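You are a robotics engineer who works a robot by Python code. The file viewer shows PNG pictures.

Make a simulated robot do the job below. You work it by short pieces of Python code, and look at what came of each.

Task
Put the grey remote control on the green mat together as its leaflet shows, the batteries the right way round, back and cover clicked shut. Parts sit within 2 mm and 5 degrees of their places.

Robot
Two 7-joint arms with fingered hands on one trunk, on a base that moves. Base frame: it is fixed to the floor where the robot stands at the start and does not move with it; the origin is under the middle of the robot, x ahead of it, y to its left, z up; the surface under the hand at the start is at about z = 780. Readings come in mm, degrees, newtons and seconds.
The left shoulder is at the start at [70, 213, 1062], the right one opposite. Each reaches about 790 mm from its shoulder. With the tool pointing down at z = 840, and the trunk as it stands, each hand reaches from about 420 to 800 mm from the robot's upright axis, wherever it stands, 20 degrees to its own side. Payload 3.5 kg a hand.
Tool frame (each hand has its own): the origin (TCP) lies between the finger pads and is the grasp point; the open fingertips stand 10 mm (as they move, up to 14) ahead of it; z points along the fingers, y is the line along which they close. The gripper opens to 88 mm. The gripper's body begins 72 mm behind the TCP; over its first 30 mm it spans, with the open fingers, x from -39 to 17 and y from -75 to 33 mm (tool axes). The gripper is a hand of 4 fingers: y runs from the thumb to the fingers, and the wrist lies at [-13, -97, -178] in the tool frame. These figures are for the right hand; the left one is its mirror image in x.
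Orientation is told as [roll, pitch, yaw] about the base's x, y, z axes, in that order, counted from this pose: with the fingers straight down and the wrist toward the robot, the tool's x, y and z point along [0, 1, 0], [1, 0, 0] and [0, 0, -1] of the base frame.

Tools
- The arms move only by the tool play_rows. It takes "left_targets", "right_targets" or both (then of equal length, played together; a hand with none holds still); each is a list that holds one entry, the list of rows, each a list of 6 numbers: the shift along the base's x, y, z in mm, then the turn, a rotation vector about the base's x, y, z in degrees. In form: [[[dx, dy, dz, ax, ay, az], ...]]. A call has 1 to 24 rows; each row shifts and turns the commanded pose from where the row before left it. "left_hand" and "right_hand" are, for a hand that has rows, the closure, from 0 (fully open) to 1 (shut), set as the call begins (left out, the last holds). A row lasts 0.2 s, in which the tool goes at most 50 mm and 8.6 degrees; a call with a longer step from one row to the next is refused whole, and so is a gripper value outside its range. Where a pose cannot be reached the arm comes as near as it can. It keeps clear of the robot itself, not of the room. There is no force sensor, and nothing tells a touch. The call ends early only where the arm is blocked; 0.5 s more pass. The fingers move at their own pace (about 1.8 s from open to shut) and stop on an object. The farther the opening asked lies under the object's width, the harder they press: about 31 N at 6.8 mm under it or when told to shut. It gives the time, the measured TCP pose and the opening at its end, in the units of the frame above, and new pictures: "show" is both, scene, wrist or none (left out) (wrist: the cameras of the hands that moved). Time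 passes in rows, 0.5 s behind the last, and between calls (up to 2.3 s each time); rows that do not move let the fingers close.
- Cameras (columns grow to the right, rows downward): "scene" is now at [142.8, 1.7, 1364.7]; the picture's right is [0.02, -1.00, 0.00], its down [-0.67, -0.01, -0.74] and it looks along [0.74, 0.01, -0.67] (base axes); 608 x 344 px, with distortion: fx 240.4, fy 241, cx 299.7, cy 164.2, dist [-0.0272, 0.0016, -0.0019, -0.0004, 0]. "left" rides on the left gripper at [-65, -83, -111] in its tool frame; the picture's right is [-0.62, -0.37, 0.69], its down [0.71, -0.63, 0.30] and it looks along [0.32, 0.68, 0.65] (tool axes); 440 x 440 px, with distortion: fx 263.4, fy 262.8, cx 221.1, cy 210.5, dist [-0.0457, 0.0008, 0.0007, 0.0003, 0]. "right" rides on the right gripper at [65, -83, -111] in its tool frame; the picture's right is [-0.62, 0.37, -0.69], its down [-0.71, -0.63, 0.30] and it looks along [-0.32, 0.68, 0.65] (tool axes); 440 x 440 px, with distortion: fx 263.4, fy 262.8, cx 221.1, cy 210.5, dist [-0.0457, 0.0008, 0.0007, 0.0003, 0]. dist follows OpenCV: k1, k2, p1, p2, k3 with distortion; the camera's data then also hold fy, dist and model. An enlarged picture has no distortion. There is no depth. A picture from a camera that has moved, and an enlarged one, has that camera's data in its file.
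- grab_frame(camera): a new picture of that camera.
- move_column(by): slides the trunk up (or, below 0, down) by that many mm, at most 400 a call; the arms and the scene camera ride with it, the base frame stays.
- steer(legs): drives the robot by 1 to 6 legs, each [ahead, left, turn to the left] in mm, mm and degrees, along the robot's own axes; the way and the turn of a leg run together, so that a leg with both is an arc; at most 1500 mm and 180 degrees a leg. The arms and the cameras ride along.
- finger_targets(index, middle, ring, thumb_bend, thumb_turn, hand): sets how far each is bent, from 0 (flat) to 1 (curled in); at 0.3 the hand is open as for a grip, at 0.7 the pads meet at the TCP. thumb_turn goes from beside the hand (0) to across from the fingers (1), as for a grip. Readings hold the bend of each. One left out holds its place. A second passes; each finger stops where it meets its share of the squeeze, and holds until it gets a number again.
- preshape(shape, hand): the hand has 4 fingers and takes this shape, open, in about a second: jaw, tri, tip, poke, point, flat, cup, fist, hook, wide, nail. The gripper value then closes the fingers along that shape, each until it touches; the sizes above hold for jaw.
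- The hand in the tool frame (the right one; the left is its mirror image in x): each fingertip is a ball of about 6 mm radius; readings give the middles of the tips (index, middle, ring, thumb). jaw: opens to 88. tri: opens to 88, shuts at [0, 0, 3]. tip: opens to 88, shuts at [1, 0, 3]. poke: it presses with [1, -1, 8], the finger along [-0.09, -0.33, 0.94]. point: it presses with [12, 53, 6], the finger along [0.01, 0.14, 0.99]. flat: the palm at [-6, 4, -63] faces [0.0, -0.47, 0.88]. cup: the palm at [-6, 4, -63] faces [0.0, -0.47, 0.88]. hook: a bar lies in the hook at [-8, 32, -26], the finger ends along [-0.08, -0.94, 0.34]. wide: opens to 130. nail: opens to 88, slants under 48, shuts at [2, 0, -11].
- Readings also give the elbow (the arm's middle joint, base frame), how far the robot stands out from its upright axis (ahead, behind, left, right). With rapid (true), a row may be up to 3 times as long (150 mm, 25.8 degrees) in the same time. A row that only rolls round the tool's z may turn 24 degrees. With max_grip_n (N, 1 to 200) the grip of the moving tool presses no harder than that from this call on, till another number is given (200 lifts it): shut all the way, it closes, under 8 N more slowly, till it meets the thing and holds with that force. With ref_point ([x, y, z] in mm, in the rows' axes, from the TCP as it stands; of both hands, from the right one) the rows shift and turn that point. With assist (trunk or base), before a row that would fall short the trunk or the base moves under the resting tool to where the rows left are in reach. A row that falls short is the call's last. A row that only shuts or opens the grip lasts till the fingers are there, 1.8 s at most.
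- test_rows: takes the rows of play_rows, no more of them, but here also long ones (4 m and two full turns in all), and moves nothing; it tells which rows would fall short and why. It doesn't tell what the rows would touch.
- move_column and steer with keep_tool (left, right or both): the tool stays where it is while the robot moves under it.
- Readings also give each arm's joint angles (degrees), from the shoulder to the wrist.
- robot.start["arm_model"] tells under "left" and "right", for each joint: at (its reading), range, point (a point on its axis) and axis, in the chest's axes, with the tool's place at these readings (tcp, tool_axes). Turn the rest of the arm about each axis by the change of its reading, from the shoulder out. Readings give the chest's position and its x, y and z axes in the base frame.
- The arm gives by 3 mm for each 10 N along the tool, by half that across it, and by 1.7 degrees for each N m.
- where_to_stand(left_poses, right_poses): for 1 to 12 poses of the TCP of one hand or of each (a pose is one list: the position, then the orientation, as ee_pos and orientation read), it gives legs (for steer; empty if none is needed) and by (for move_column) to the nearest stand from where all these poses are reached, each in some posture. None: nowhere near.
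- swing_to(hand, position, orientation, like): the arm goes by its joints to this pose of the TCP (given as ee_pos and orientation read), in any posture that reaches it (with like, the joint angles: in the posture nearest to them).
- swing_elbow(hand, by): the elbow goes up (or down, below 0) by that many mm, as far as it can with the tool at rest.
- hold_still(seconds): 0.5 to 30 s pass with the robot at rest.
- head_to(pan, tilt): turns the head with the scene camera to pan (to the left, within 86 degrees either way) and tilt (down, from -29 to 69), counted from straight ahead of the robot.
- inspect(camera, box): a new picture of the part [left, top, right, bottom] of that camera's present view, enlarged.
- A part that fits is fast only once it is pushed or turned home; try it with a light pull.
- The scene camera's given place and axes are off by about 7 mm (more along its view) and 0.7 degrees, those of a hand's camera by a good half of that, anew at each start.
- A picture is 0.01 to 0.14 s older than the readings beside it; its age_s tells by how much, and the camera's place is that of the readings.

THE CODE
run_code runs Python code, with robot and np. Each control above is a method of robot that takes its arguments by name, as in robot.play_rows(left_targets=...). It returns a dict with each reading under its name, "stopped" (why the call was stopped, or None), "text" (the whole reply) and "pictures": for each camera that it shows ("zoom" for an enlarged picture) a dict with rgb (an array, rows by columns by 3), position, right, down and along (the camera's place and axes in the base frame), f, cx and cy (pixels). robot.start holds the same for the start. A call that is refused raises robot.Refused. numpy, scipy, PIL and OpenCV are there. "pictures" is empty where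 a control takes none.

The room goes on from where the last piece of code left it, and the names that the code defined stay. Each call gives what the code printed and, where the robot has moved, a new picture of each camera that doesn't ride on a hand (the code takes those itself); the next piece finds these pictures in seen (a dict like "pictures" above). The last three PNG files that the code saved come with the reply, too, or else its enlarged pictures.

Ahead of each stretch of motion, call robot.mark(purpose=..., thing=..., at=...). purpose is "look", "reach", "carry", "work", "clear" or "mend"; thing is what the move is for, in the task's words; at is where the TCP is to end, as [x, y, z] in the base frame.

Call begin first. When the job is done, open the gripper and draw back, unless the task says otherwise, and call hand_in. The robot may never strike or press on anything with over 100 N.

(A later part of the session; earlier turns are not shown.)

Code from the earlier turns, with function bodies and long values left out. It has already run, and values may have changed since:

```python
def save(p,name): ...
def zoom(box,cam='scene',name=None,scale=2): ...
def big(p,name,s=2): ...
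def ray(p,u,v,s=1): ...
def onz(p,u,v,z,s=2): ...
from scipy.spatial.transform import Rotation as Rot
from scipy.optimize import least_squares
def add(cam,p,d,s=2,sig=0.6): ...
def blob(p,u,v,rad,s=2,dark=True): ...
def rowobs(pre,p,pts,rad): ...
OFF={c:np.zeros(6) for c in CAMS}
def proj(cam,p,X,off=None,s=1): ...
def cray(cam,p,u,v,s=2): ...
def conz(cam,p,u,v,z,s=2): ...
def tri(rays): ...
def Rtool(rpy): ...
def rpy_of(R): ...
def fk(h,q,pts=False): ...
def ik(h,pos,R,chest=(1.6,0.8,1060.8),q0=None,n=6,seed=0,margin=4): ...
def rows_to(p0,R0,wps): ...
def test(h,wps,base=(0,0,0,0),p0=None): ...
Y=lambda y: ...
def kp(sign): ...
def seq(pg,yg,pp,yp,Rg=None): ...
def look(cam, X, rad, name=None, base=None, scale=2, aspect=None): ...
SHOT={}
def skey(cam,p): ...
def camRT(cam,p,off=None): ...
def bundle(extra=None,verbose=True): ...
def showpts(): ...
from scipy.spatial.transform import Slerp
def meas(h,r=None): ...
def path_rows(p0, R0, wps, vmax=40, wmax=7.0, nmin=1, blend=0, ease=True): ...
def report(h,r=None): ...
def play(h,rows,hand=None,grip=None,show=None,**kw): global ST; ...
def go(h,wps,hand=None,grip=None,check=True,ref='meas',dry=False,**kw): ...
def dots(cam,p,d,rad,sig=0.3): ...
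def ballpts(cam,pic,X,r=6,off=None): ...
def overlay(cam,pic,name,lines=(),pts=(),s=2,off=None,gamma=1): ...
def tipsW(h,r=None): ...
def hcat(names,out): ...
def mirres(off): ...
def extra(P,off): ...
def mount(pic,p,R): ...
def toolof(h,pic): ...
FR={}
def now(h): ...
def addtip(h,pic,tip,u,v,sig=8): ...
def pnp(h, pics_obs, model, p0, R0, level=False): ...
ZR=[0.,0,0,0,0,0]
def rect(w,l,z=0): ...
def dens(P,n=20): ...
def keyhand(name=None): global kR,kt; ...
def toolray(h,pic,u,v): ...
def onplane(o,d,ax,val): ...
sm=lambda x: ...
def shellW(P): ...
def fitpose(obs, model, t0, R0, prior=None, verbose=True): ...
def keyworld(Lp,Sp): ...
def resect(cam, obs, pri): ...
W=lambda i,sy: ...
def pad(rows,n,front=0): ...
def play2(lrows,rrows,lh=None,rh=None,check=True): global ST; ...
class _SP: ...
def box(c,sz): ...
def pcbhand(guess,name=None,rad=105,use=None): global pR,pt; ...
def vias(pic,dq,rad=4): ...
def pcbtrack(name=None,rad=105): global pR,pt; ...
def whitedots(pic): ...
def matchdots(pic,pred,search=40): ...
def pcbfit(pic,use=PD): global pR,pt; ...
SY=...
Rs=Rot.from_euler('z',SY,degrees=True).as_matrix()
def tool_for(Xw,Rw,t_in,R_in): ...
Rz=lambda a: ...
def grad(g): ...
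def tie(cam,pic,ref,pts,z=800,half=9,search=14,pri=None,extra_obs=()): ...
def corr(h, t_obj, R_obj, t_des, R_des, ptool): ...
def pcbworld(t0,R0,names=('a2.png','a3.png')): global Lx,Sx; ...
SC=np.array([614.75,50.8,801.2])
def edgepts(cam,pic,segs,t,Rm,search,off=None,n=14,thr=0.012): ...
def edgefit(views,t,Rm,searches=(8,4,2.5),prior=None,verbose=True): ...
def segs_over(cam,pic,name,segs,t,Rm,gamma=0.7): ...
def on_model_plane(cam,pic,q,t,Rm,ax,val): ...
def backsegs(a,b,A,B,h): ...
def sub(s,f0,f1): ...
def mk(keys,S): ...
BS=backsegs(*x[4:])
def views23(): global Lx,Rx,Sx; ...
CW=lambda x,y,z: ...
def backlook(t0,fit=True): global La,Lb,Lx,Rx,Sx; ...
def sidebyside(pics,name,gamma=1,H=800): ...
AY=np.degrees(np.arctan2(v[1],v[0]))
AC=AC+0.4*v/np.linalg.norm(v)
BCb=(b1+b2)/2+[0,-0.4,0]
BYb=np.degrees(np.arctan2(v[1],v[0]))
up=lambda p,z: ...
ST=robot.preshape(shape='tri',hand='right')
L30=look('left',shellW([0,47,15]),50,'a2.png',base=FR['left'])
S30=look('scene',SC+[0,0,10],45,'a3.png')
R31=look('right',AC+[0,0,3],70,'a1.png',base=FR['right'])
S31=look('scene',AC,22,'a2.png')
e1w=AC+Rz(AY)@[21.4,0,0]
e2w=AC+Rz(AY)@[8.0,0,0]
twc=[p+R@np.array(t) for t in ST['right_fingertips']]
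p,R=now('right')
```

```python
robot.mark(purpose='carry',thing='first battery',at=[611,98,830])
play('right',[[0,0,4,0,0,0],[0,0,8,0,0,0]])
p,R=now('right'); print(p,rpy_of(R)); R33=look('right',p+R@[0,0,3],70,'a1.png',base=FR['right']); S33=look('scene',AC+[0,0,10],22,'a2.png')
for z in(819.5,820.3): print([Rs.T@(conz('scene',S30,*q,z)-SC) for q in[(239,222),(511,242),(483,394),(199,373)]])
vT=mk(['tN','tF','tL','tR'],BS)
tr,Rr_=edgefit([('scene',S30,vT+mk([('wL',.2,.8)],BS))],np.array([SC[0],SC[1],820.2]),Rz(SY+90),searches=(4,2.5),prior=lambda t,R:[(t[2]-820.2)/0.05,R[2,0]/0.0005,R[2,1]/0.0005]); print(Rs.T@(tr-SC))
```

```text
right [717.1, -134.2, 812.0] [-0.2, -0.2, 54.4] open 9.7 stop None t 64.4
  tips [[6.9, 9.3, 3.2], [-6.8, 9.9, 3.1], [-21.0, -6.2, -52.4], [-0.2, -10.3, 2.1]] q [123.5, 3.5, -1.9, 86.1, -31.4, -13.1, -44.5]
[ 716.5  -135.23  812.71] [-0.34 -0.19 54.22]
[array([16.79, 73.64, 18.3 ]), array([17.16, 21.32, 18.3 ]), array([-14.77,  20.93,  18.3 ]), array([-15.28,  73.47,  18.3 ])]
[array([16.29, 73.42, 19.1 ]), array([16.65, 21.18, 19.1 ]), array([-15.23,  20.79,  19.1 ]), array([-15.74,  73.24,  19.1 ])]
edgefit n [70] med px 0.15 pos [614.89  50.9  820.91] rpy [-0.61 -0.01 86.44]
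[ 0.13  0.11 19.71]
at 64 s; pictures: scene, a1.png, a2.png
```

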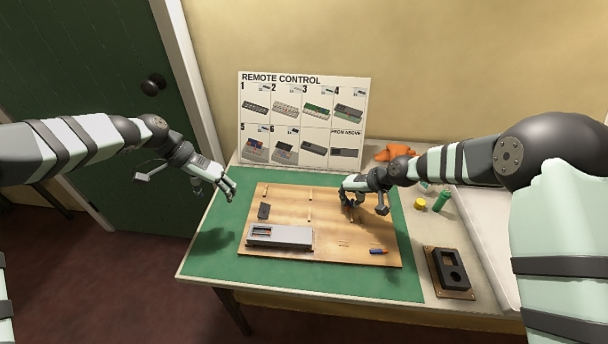

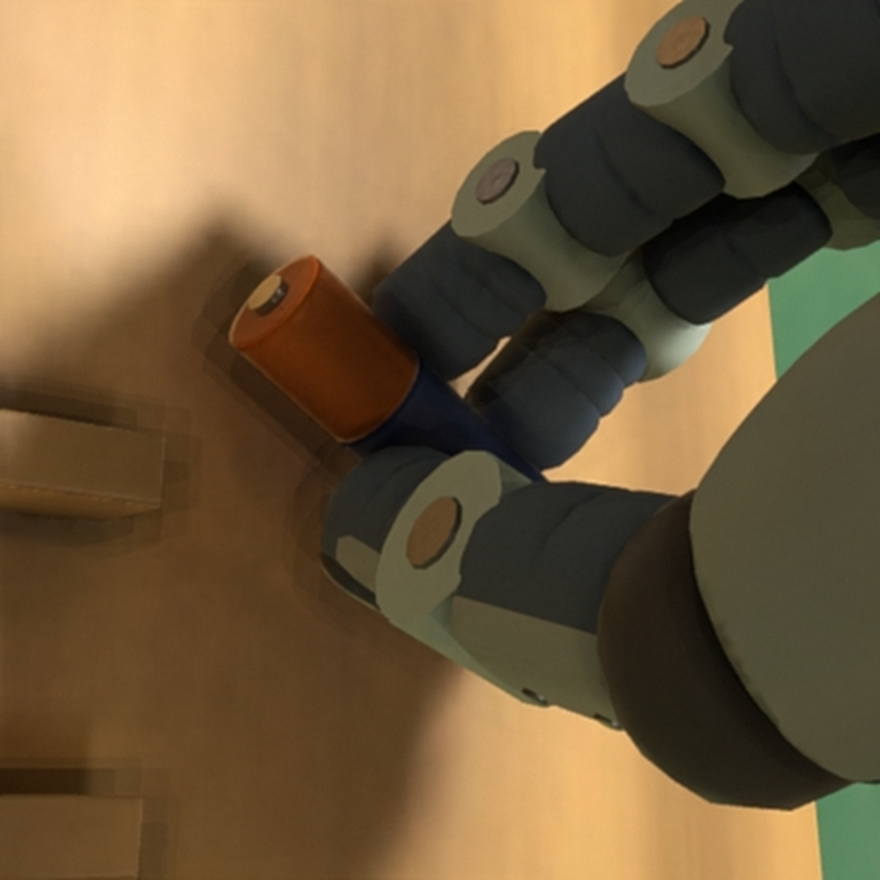

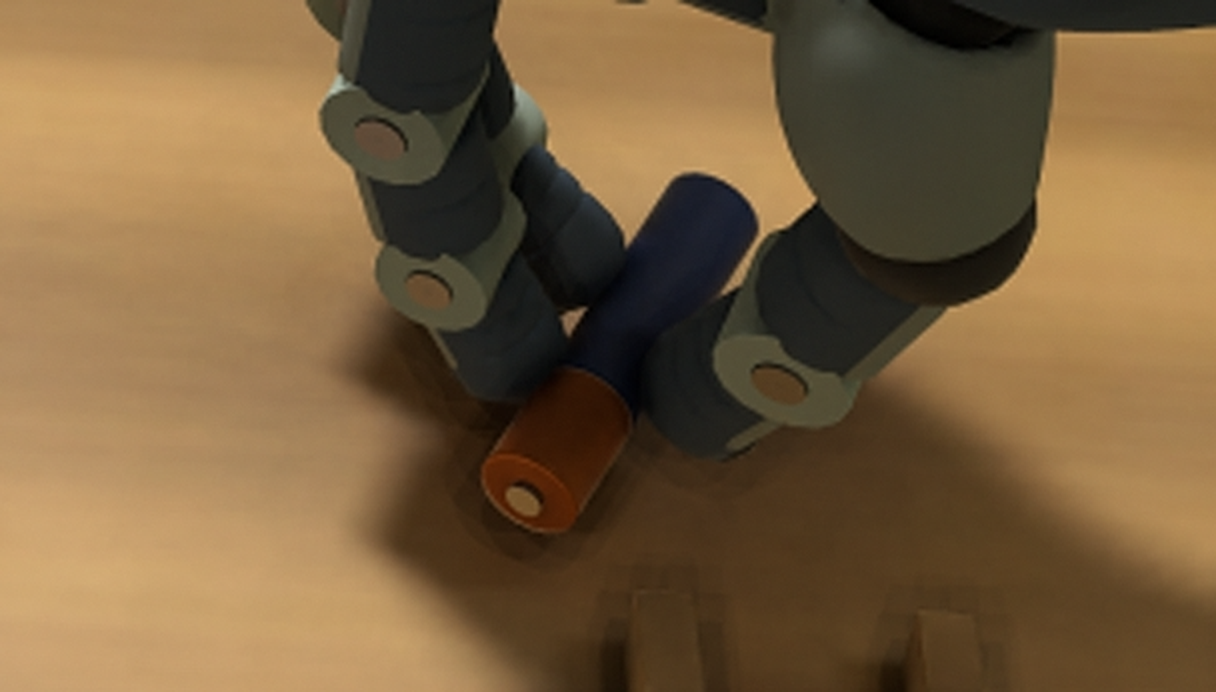

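```python
RB=5.25
def cylpts(cam,pic,c,a,spec):
    R,t=camRT(cam,pic); w=t-c; w=w-a*(w@a); D=np.linalg.norm(w); w/=D; n=np.cross(a,w); out=[]
    for sp in spec:
        if sp[0]=='side':
            for s_ in np.linspace(sp[1],sp[2],8):
                k=RB/D; out.append((c+a*s_+RB*(k*w+sp[3]*np.sqrt(1-k*k)*n),a))
        else:
            r=sp[4] if len(sp)>4 else RB
            for th in np.radians(np.linspace(sp[2],sp[3],7)): out.append((c+a*sp[1]+r*(np.cos(th)*w+np.sin(th)*n),-np.sin(th)*w+np.cos(th)*n))
    return out
def cylfit(views,c,a,searches=(9,5,3),prior=None):
    for sr in searches:
        E=[]
        for vi,(cam,pic,spec) in enumerate(views):
            for j,(X,tg) in enumerate(cylpts(cam,pic,c,a,spec)):
                e=edgepts(cam,pic,[(X,X+tg)],np.zeros(3),np.eye(3),sr,n=1,thr=0.008)
                if e: E.append((vi,j,e[0][1],e[0][2]))
        u=np.cross(a,[0,0,1.]); u/=np.linalg.norm(u); v=np.cross(a,u); a0=a
        def un(x): aa=a0+x[3]*u+x[4]*v; return x[:3],aa/np.linalg.norm(aa)
        def res(x):
            cc,aa=un(x); P=[proj(cam,pic,np.array([q[0] for q in cylpts(cam,pic,cc,aa,spec)])) for cam,pic,spec in views]
            r=[(P[vi][j]-q)@nn/0.4 for vi,j,q,nn in E]
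            return np.r_[r,prior(cc,aa) if prior else []]
        s=least_squares(res,np.r_[c,0,0],loss='cauchy',f_scale=1.5,x_scale=[1,1,1,.03,.03]); c,a=un(s.x)
    print('cylfit n',len(E),'med px',round(float(np.median(np.abs(s.fun))*0.4),2),c,'yaw',round(np.degrees(np.arctan2(a[1],a[0])),2),'rise',round(np.degrees(np.arcsin(a[2])),2)); return c,a
def cylover(cam,pic,name,c,a,spec,gamma=0.6): overlay(cam,pic,name,[],[q[0] for q in cylpts(cam,pic,c,a,spec)],gamma=gamma)
spR=[('side',9,20,1),('side',9,20,-1),('ring',21.1,100,260,5.1),('ring',7.9,-70,70)]
spS=[('side',10,20,1),('side',10,20,-1),('side',-21,-12,1),('side',-21,-12,-1),('ring',21.1,100,260,5.1),('ring',7.9,-70,70),('ring',-22.1,-70,70,5.1)]
SHOT[skey('right',R33)]=np.array([0.5,-0.3,0.3,0,0,0])
cA,aA=cylfit([('right',R33,spR),('scene',S33,spS)],np.array([717.3,-136.3,809.3]),Rz(147.5)@[1,0,0])
cylover('right',R33,'a1.png',cA,aA,spR); cylover('scene',S33,'a2.png',cA,aA,spS)
def truetool(h,pic):
    Rc,tc=camRT(h,pic); p,R=toolof(h,pic); Rn,tn=camRT(h,pic,OFF[h]); dR=Rc@Rn.T; return tc+dR@(p-tn),dR@R
p,R=truetool('right',R33); cin,ain=R.T@(cA-p),R.T@aA; print(cin,ain)
```

```text
cylfit n 78 med px 0.51 [ 716.14 -135.73  809.  ] yaw 146.94 rise -1.0
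[ 0.21 -1.21  3.95] [ 1.   -0.05  0.01]
at 64 s; pictures: a1.png, a2.png
```

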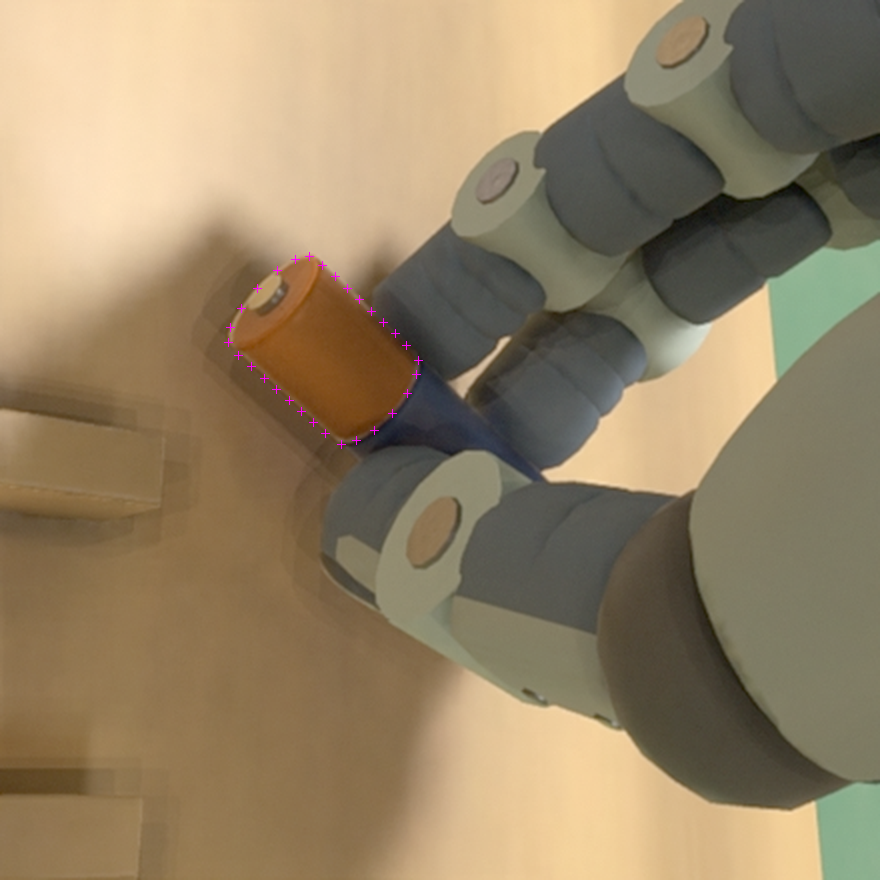

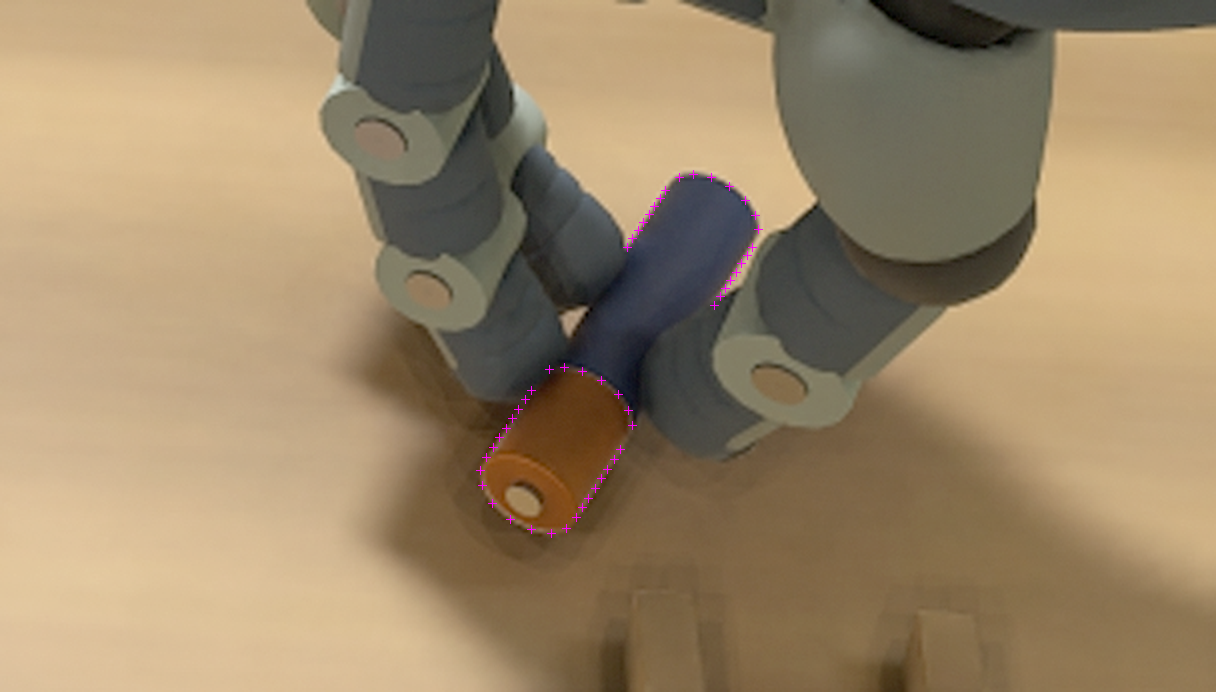

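```python
def carry(h,p0,R0_,pT,RT,ztop,n,t_up=0.2,t_dn=0.3,t_xy=(0.05,0.85),t_rot=(0.05,0.85)):
    t=np.arange(1,n+1)/n; s=sm((t-t_xy[0])/(t_xy[1]-t_xy[0])); u=np.clip((t-t_rot[0])/(t_rot[1]-t_rot[0]),0,1); sr=0.5*u+0.5*sm(u)
    sl=Slerp([0,1],Rot.from_matrix([R0_,RT]))
    z=p0[2]+(ztop-p0[2])*np.sin(np.clip(t/t_up,0,1)*np.pi/2)+(pT[2]-ztop)*sm((t-1+t_dn)/t_dn)
    rows=rows_to(p0,R0_,[(np.r_[p0[:2]+(pT[:2]-p0[:2])*s[i],z[i]],sl(sr[i]).as_matrix()) for i in range(n)]); print('max',np.abs(rows).max(0)); return rows
def tplay(h,rows,**k):
    tt=robot.test_rows(**{h+'_targets':[rows]})['text']
    if 'every row' not in tt: print('NOT MOVED',tt); return None
    return play(h,rows,**k)
RT=Y(SY-2.7); slotN=shellW([-6.8,47.2,0]); pT=up(slotN,833.5)-RT@cin; print(pT)
p0=(p+meas('right')[0])/2
def bayviews():
    global Rx,Lx,Sx
    p,R=now('right'); Rx=look('right',p+R@[5,0,8],80,'a1.png',base=FR['right']); now('left'); Lx=look('left',shellW([0,47,22]),50,'a2.png',base=FR['left']); Sx=look('scene',shellW([0,47,20]),25,'a3.png')
if tplay('right',carry('right',p0,R,pT,RT,856,14)): bayviews()
```

```text
[612.19  97.99 837.45]
max [13.99 31.02 23.15  0.03  0.04  6.75]
right [612.9, 99.1, 837.0] [0.3, 0.2, -6.3] open 9.7 stop None t 68.9
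  tips [[6.9, 9.3, 3.2], [-6.8, 9.9, 3.1], [-21.4, -2.0, -54.4], [-0.5, -8.9, 1.7]] q [116.9, -20.3, 64.5, 84.5, 70.6, 6.3, 20.9]
at 69 s; pictures: scene, a1.png, a2.png, a3.png
```

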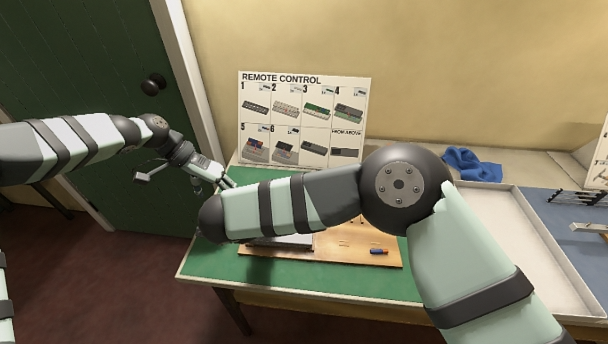

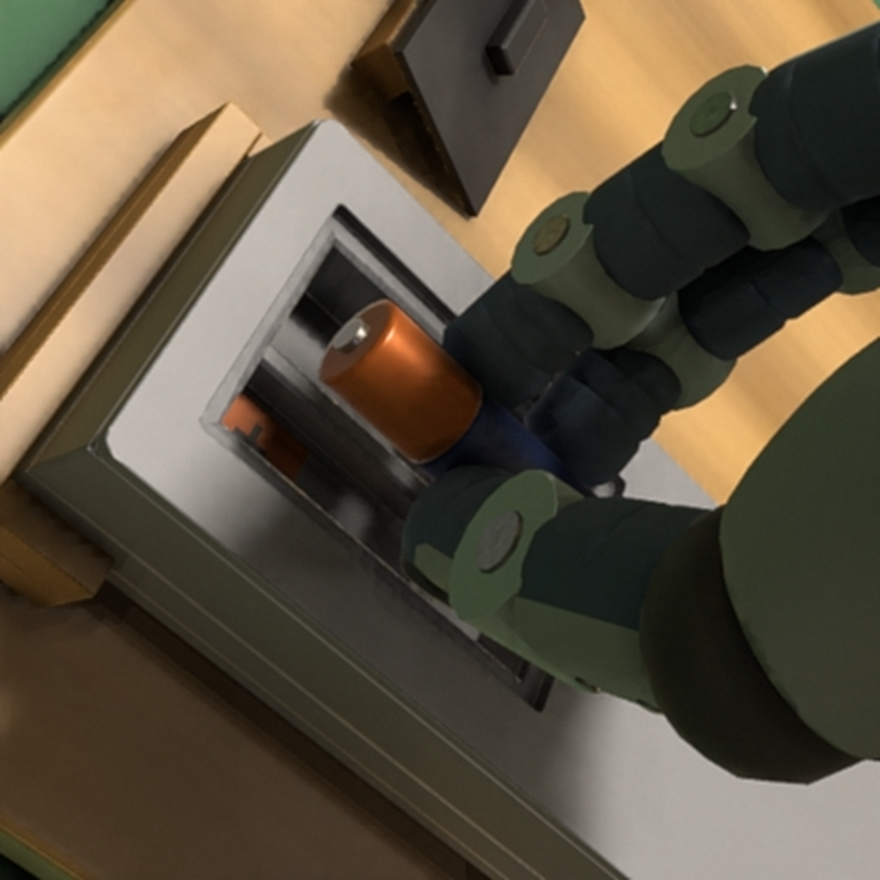

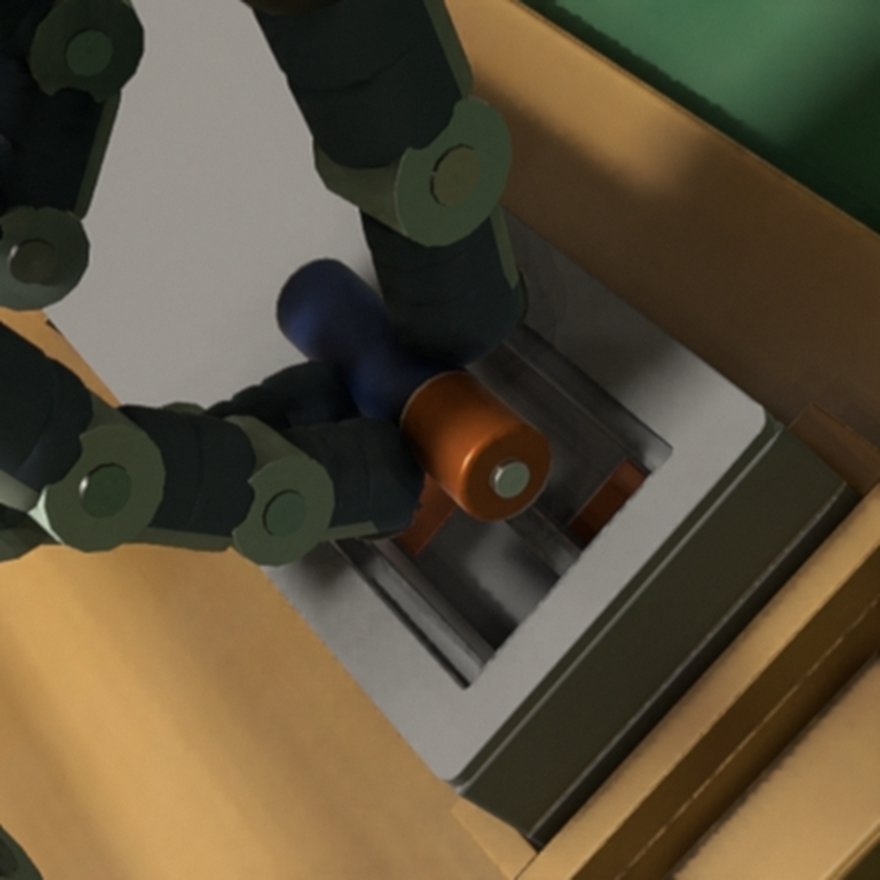

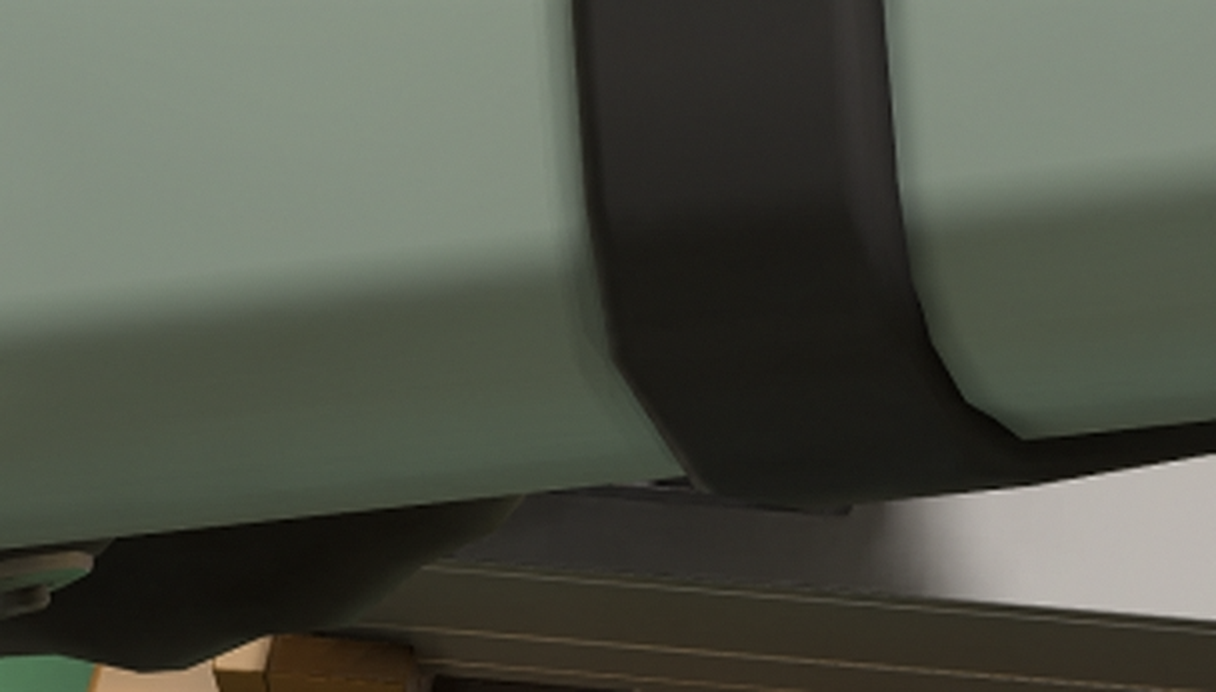

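```python
RC=np.array([614.9,50.9,820.5]); RR=Rz(86.4)   # remote: top middle, x toward the bay, y toward the robot
RW=lambda P:np.array(P,float)@RR.T+RC
def edge_resect(cam,pic,segsW,init=None,searches=(5,3,2),pri=(1.2,1.2,1.2,.12,.12,.12)):
    k=skey(cam,pic); 
    if init is not None: SHOT[k]=np.array(init,float)
    for sr in searches:
        L=edgepts(cam,pic,segsW,np.zeros(3),np.eye(3),sr,n=10); M=np.array([e[0] for e in L]);Q=np.array([e[1] for e in L]);N=np.array([e[2] for e in L])
        s=least_squares(lambda x:np.r_[((proj(cam,pic,M,OFF[cam]+x)-Q)*N).sum(1)/0.8,x/np.array(pri)],SHOT.get(k,np.zeros(6)),loss='cauchy',f_scale=1.5); SHOT[k]=s.x
    print('edge resect',cam,len(L),s.x,'med px',round(float(np.median(np.abs(s.fun[:-6]))*.8),2))
X0,X1,YB=21.2,73.3,15.9
bayc=dict(FL=RW([X1,-YB,0]),NL=RW([X1,YB,0]),FR=RW([X0,-YB,0]),NR=RW([X0,YB,0]))
print([RR.T@(conz('scene',S30,*q,RC[2])-RC) for q in[(239,222),(511,242),(483,394),(199,373)]])
resect('left',[(L30,bayc['FL'],(433,657),1.5),(L30,bayc['FR'],(226,432),1.5),(L30,bayc['NR'],(401,213),1.5),(L30,bayc['NL'],(640,414),1.5)],[1,1,1,.1,.1,.1])
R34,L34=Rx,Lx
resect('left',[(L34,bayc['FL'],(467,690),1.5),(L34,bayc['NL'],(675,447),1.5),(L34,conz('left',L30,816,453,806.5),(850,486),1.5),(L34,conz('left',L30,502,810,806.5),(537,843),1.5),(L34,conz('left',L30,777,368,803),(812,402),1.5)],[1,1,1,.1,.1,.1])
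resect('right',[(R34,bayc['FL'],(341,203),1.5),(R34,bayc['NL'],(200,421),1.5),(R34,bayc['NR'],(541,713),1.5)],[1,1,1,.1,.1,.1])
spL=[('side',10,20,1),('side',10,20,-1),('ring',21.1,100,260,5.1),('ring',7.9,-70,70),('ring',-22.1,-80,80,5.1),('ring',22.25,0,300,1.75)]
p,R=truetool('right',R34); print('by hand',RR.T@(p+R@cin-RC))
c,a=cylfit([('right',R34,spR),('left',L34,spL)],p+R@cin,R@ain); print('in remote frame',RR.T@(c-RC),'in tool',R.T@(c-p))
cylover('right',R34,'a1.png',c,a,spR); cylover('left',L34,'a2.png',c,a,spL)
```

```text
[array([ 73.22, -16.15,   0.  ]), array([ 21.  , -16.42,   0.  ]), array([20.67, 15.45,  0.  ]), array([73.11, 15.86,  0.  ])]
resect left [ 0.57  1.49 -0.55  0.06  0.    0.1 ] res [-0.8  0.3  0.5 -1.9 -0.7 -0.5  1.   1.9]
resect left [ 0.35  1.17 -0.15 -0.02  0.01  0.03] res [-0.6 -0.1  0.8  1.6  0.4 -0.2 -0.5 -0.4 -0.1 -0.9]
resect right [ 0.64 -2.15  1.01  0.06  0.01  0.02] res [-0.1 -0.1  0.5 -0.2 -0.4 -0. ]
by hand [47.6   4.93 12.16]
cylfit n 73 med px 0.57 [614.77  97.39 830.72] yaw 87.02 rise -0.66
in remote frame [46.39  3.05 10.22] in tool [-0.91  0.73  5.88]
at 69 s; pictures: a1.png, a2.png
```

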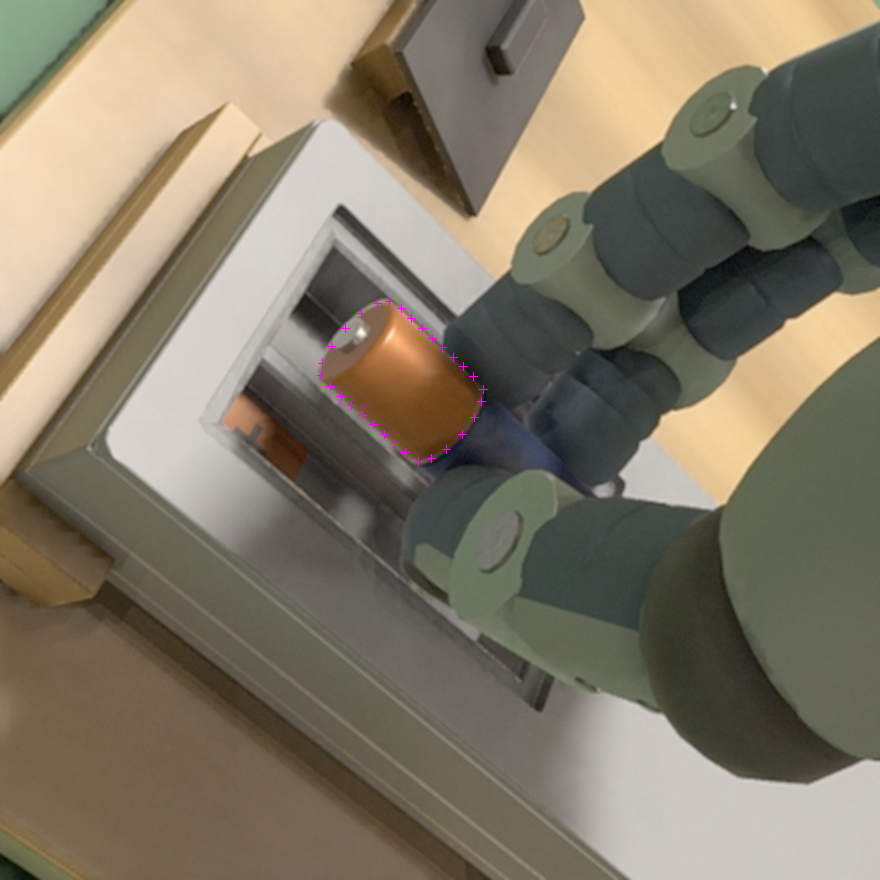

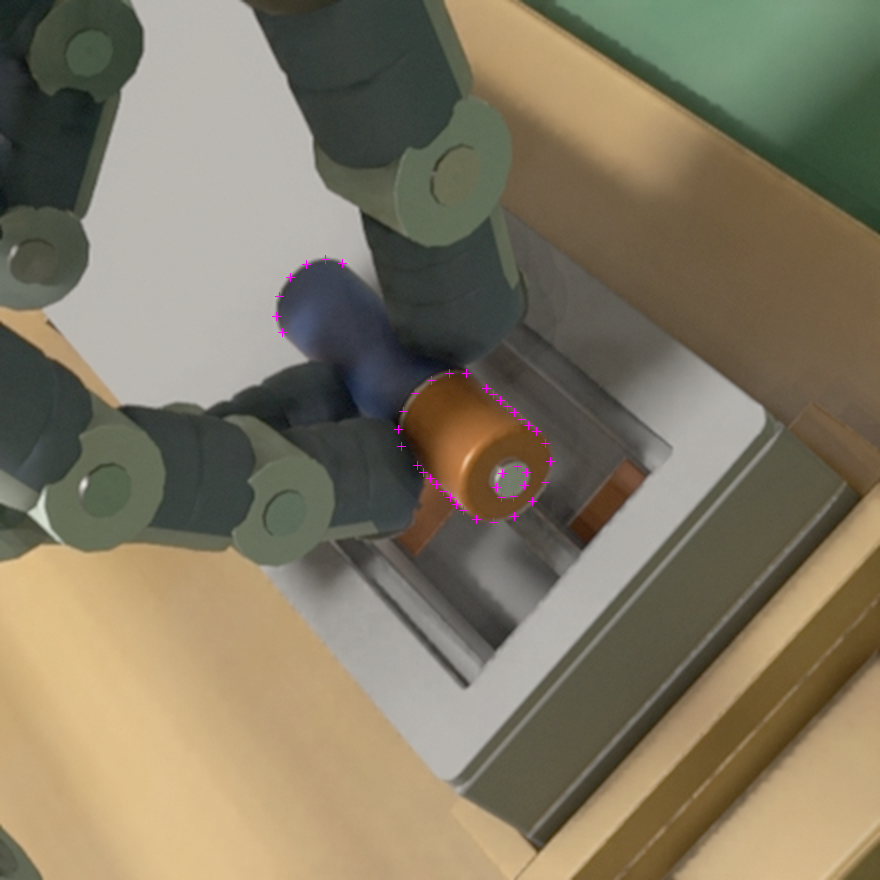

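```python
play('right',[[-2.3,0.65,-2.2,0,0,-0.3],[-1.5,0.45,-2.8,0,0,-0.3]])
REFL=[(467,690,820.5),(675,447,820.5),(850,486,806.5),(537,843,806.5),(812,402,803),(770,415,820),(450,782,820)]
REFR=[(341,203,820.5),(200,421,820.5),(541,713,820.5),(104,445,820),(322,119,820),(229,102,803),(20,472,806.5)]
def batlook(c0,a0,spR_,spL_):
    global Rx,Lx
    p,R=now('right'); Rx=look('right',p+R@[5,0,8],80,base=FR['right']); now('left'); Lx=look('left',shellW([0,47,22]),50,base=FR['left'])
    tie('left',Lx,L34,REFL,search=20); tie('right',Rx,R34,REFR,search=25,pri=[1.5,1.5,1.5,.1,.1,.1])
    c,a=cylfit([('right',Rx,spR_),('left',Lx,spL_)],c0,a0); p,R=truetool('right',Rx); print('in remote frame',RR.T@(c-RC),'in tool',R.T@(c-p))
    cylover('right',Rx,'a1.png',c,a,spR_); cylover('left',Lx,'a2.png',c,a,spL_); return c,a
c,a=batlook(c+[-3.8,1.1,-5],RR@[1,0,0],spR,spL)
```

```text
right [608.0, 99.3, 831.8] [0.1, 0.3, -6.6] open 9.7 stop None t 69.7
  tips [[6.9, 9.3, 3.2], [-6.8, 9.9, 3.1], [-21.4, -2.0, -54.4], [-0.5, -8.9, 1.7]] q [116.5, -20.8, 64.4, 84.9, 71.1, 6.5, 22.4]
tie left 6 of 7 [-0.04  1.68  0.13 -0.05 -0.02  0.  ] med res px 0.49
tie right 6 of 7 [ 0.01 -1.5   0.13  0.04  0.    0.01] med res px 0.8
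cylfit n 72 med px 0.66 [610.2   98.74 826.46] yaw 87.19 rise 0.04
in remote frame [47.45  7.7   5.96] in tool [-0.33  0.45  5.38]
at 70 s; pictures: scene, a1.png, a2.png
```

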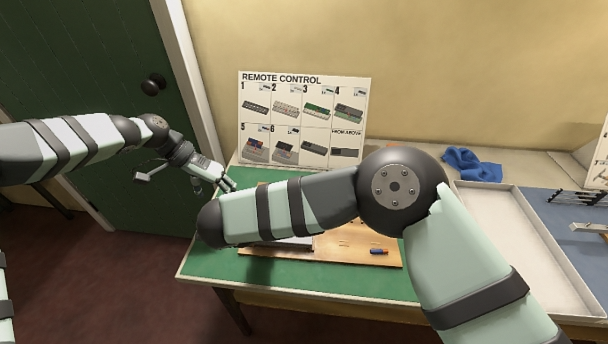

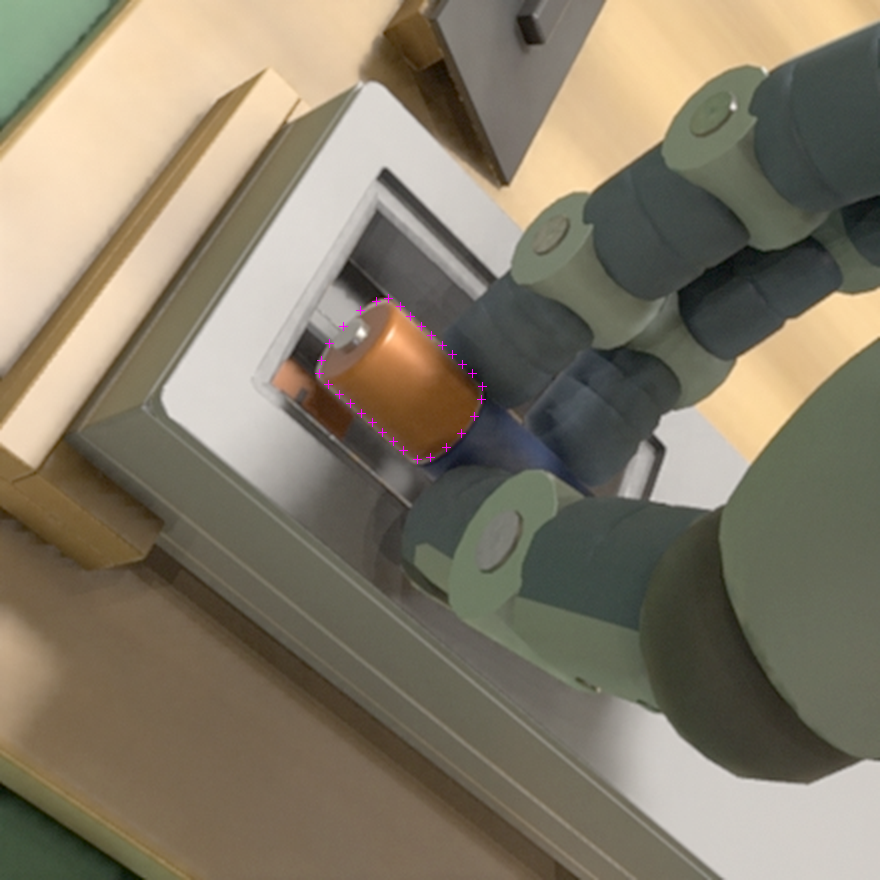

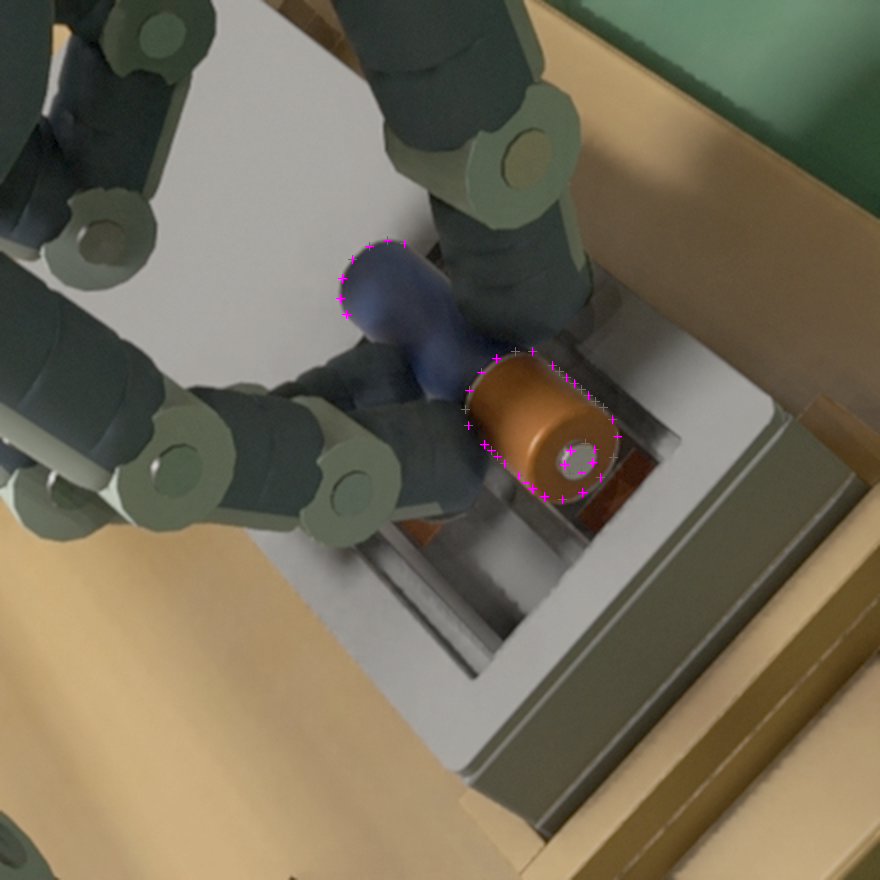

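```python
play('right',[[0.6,-0.1,-1.7,0,0,-0.6]])
robot.mark(purpose='clear',thing='first battery',at=[609,99,830])
play('right',[ZR],hand=0.76,grip=200)
p,R=now('right'); Rx=look('right',p+R@[5,0,14],80,'a1.png',base=FR['right']); now('left'); Lx=look('left',shellW([0,47,18]),50,'a2.png',base=FR['left'])
```

```text
right [608.0, 99.1, 831.8] [-0.1, 0.3, -7.4] open 9.7 stop None t 70.2
  tips [[6.9, 9.3, 3.2], [-6.8, 9.9, 3.1], [-21.4, -2.0, -54.4], [-0.5, -8.9, 1.7]] q [116.3, -21.2, 64.3, 84.4, 71.5, 6.3, 22.8]
right [607.9, 99.1, 831.3] [0.0, 0.4, -7.5] open 20.7 stop None t 71.7
  tips [[7.0, 16.3, 3.0], [-7.1, 15.9, 3.2], [-20.9, -6.0, -50.1], [0.7, -17.5, 2.5]] q [116.3, -21.3, 64.3, 84.3, 71.5, 6.2, 22.9]
at 72 s; pictures: scene, a1.png, a2.png
```

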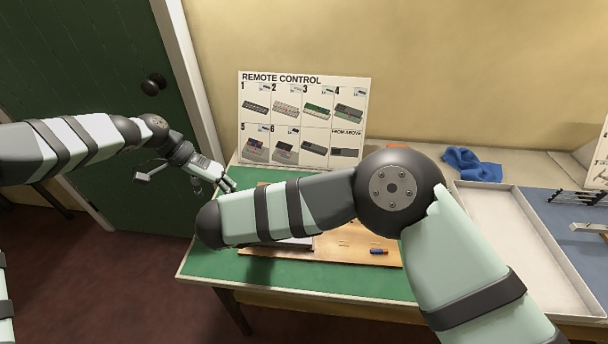

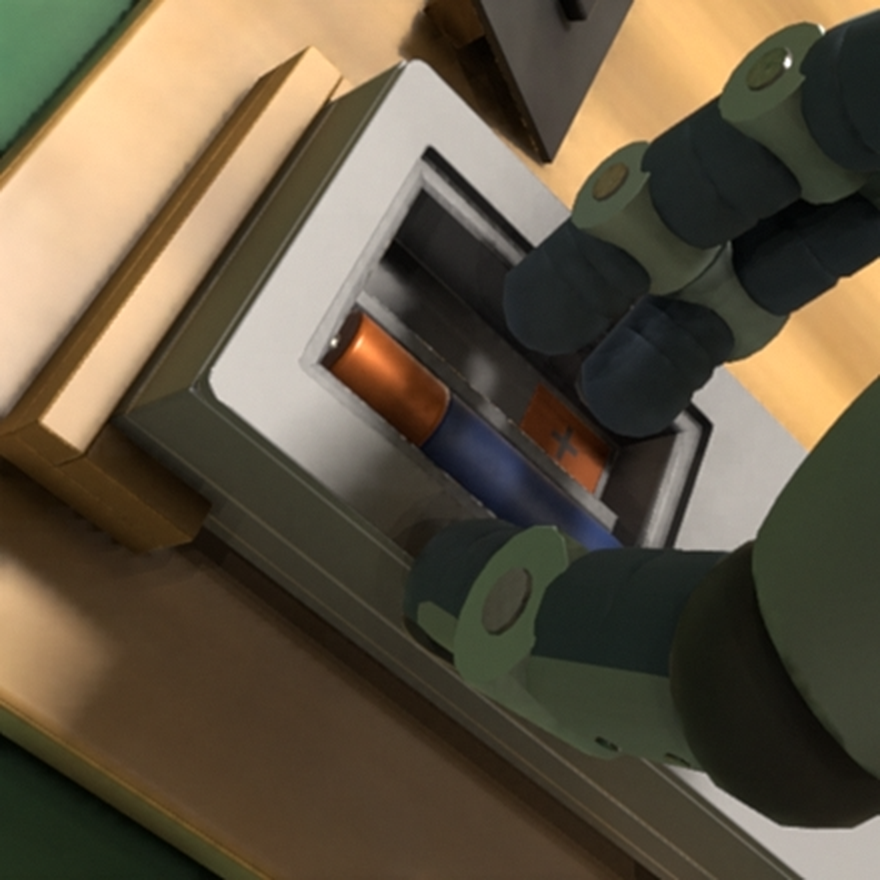

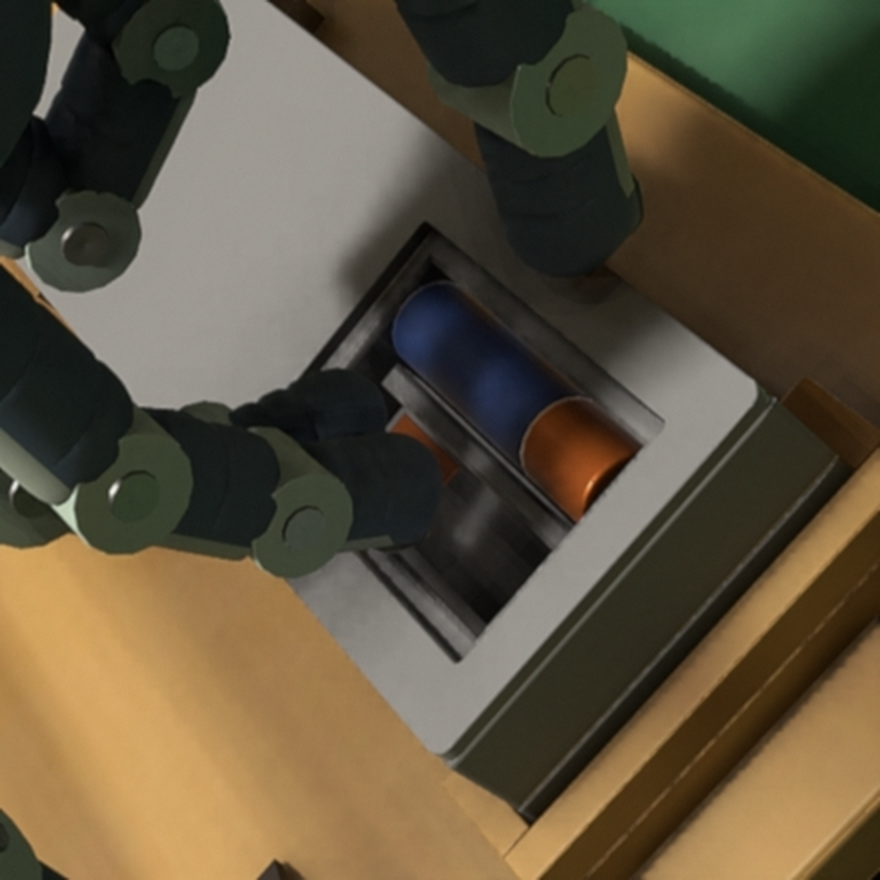

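```python
tie('left',Lx,L34,REFL,search=20); tie('right',Rx,R34,REFR,search=25,pri=[1.5,1.5,1.5,.1,.1,.1])
cS,aS=cylfit([('right',Rx,[('side',9,19,-1),('ring',7.9,-60,60)]),('left',Lx,[('side',10,16,1),('side',10,18,-1),('ring',7.9,-70,70),('ring',-22.1,-80,80,5.1)])],RW([47.3,6.9,-7.5]),RR@[1,0,0],searches=(6,4,3)); print(RR.T@(cS-RC))
robot.mark(purpose='reach',thing='second battery',at=[583,-193,803])
RgB=Rz(BYb+90)@Rtool([0,-2.5,0]); p0,R0_=meas('right')
pT=up(BCb,826)+[0,0,0]
if tplay('right',carry('right',p0,R0_,pT,RgB,855,12,t_up=0.22,t_dn=0.35,t_xy=(0.06,0.9))):
    p,R=now('right'); print(p,rpy_of(R)); R40=look('right',BCb+[0,0,8],70,'a1.png',base=FR['right']); S40=look('scene',BCb,22,'a2.png'); S40b=look('scene',shellW([0,47,20]),22,'a3.png')
```

```text
tie left 6 of 7 [-0.01  1.68  0.59 -0.05 -0.03  0.01] med res px 0.3
tie right 6 of 7 [-0.33 -1.09  0.79  0.01  0.01  0.01] med res px 0.67
cylfit n 43 med px 0.62 [610.85 100.34 815.05] yaw 86.45 rise 0.72
[49.09  7.15 -5.45]
max [ 3.7  43.17 13.28  0.02  0.38  1.27]
right [581.8, -195.3, 825.0] [0.0, -2.6, 2.1] open 21.2 stop None t 74.6
  tips [[7.0, 16.3, 3.0], [-7.1, 15.9, 3.2], [-20.9, -6.4, -47.4], [0.5, -16.8, 3.5]] q [125.8, 39.7, 45.4, 134.9, 53.1, 33.5, -7.1]
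[ 582.44 -194.7   824.5 ] [-0.11 -2.55  2.2 ]
at 75 s; pictures: scene, a1.png, a2.png, a3.png
```

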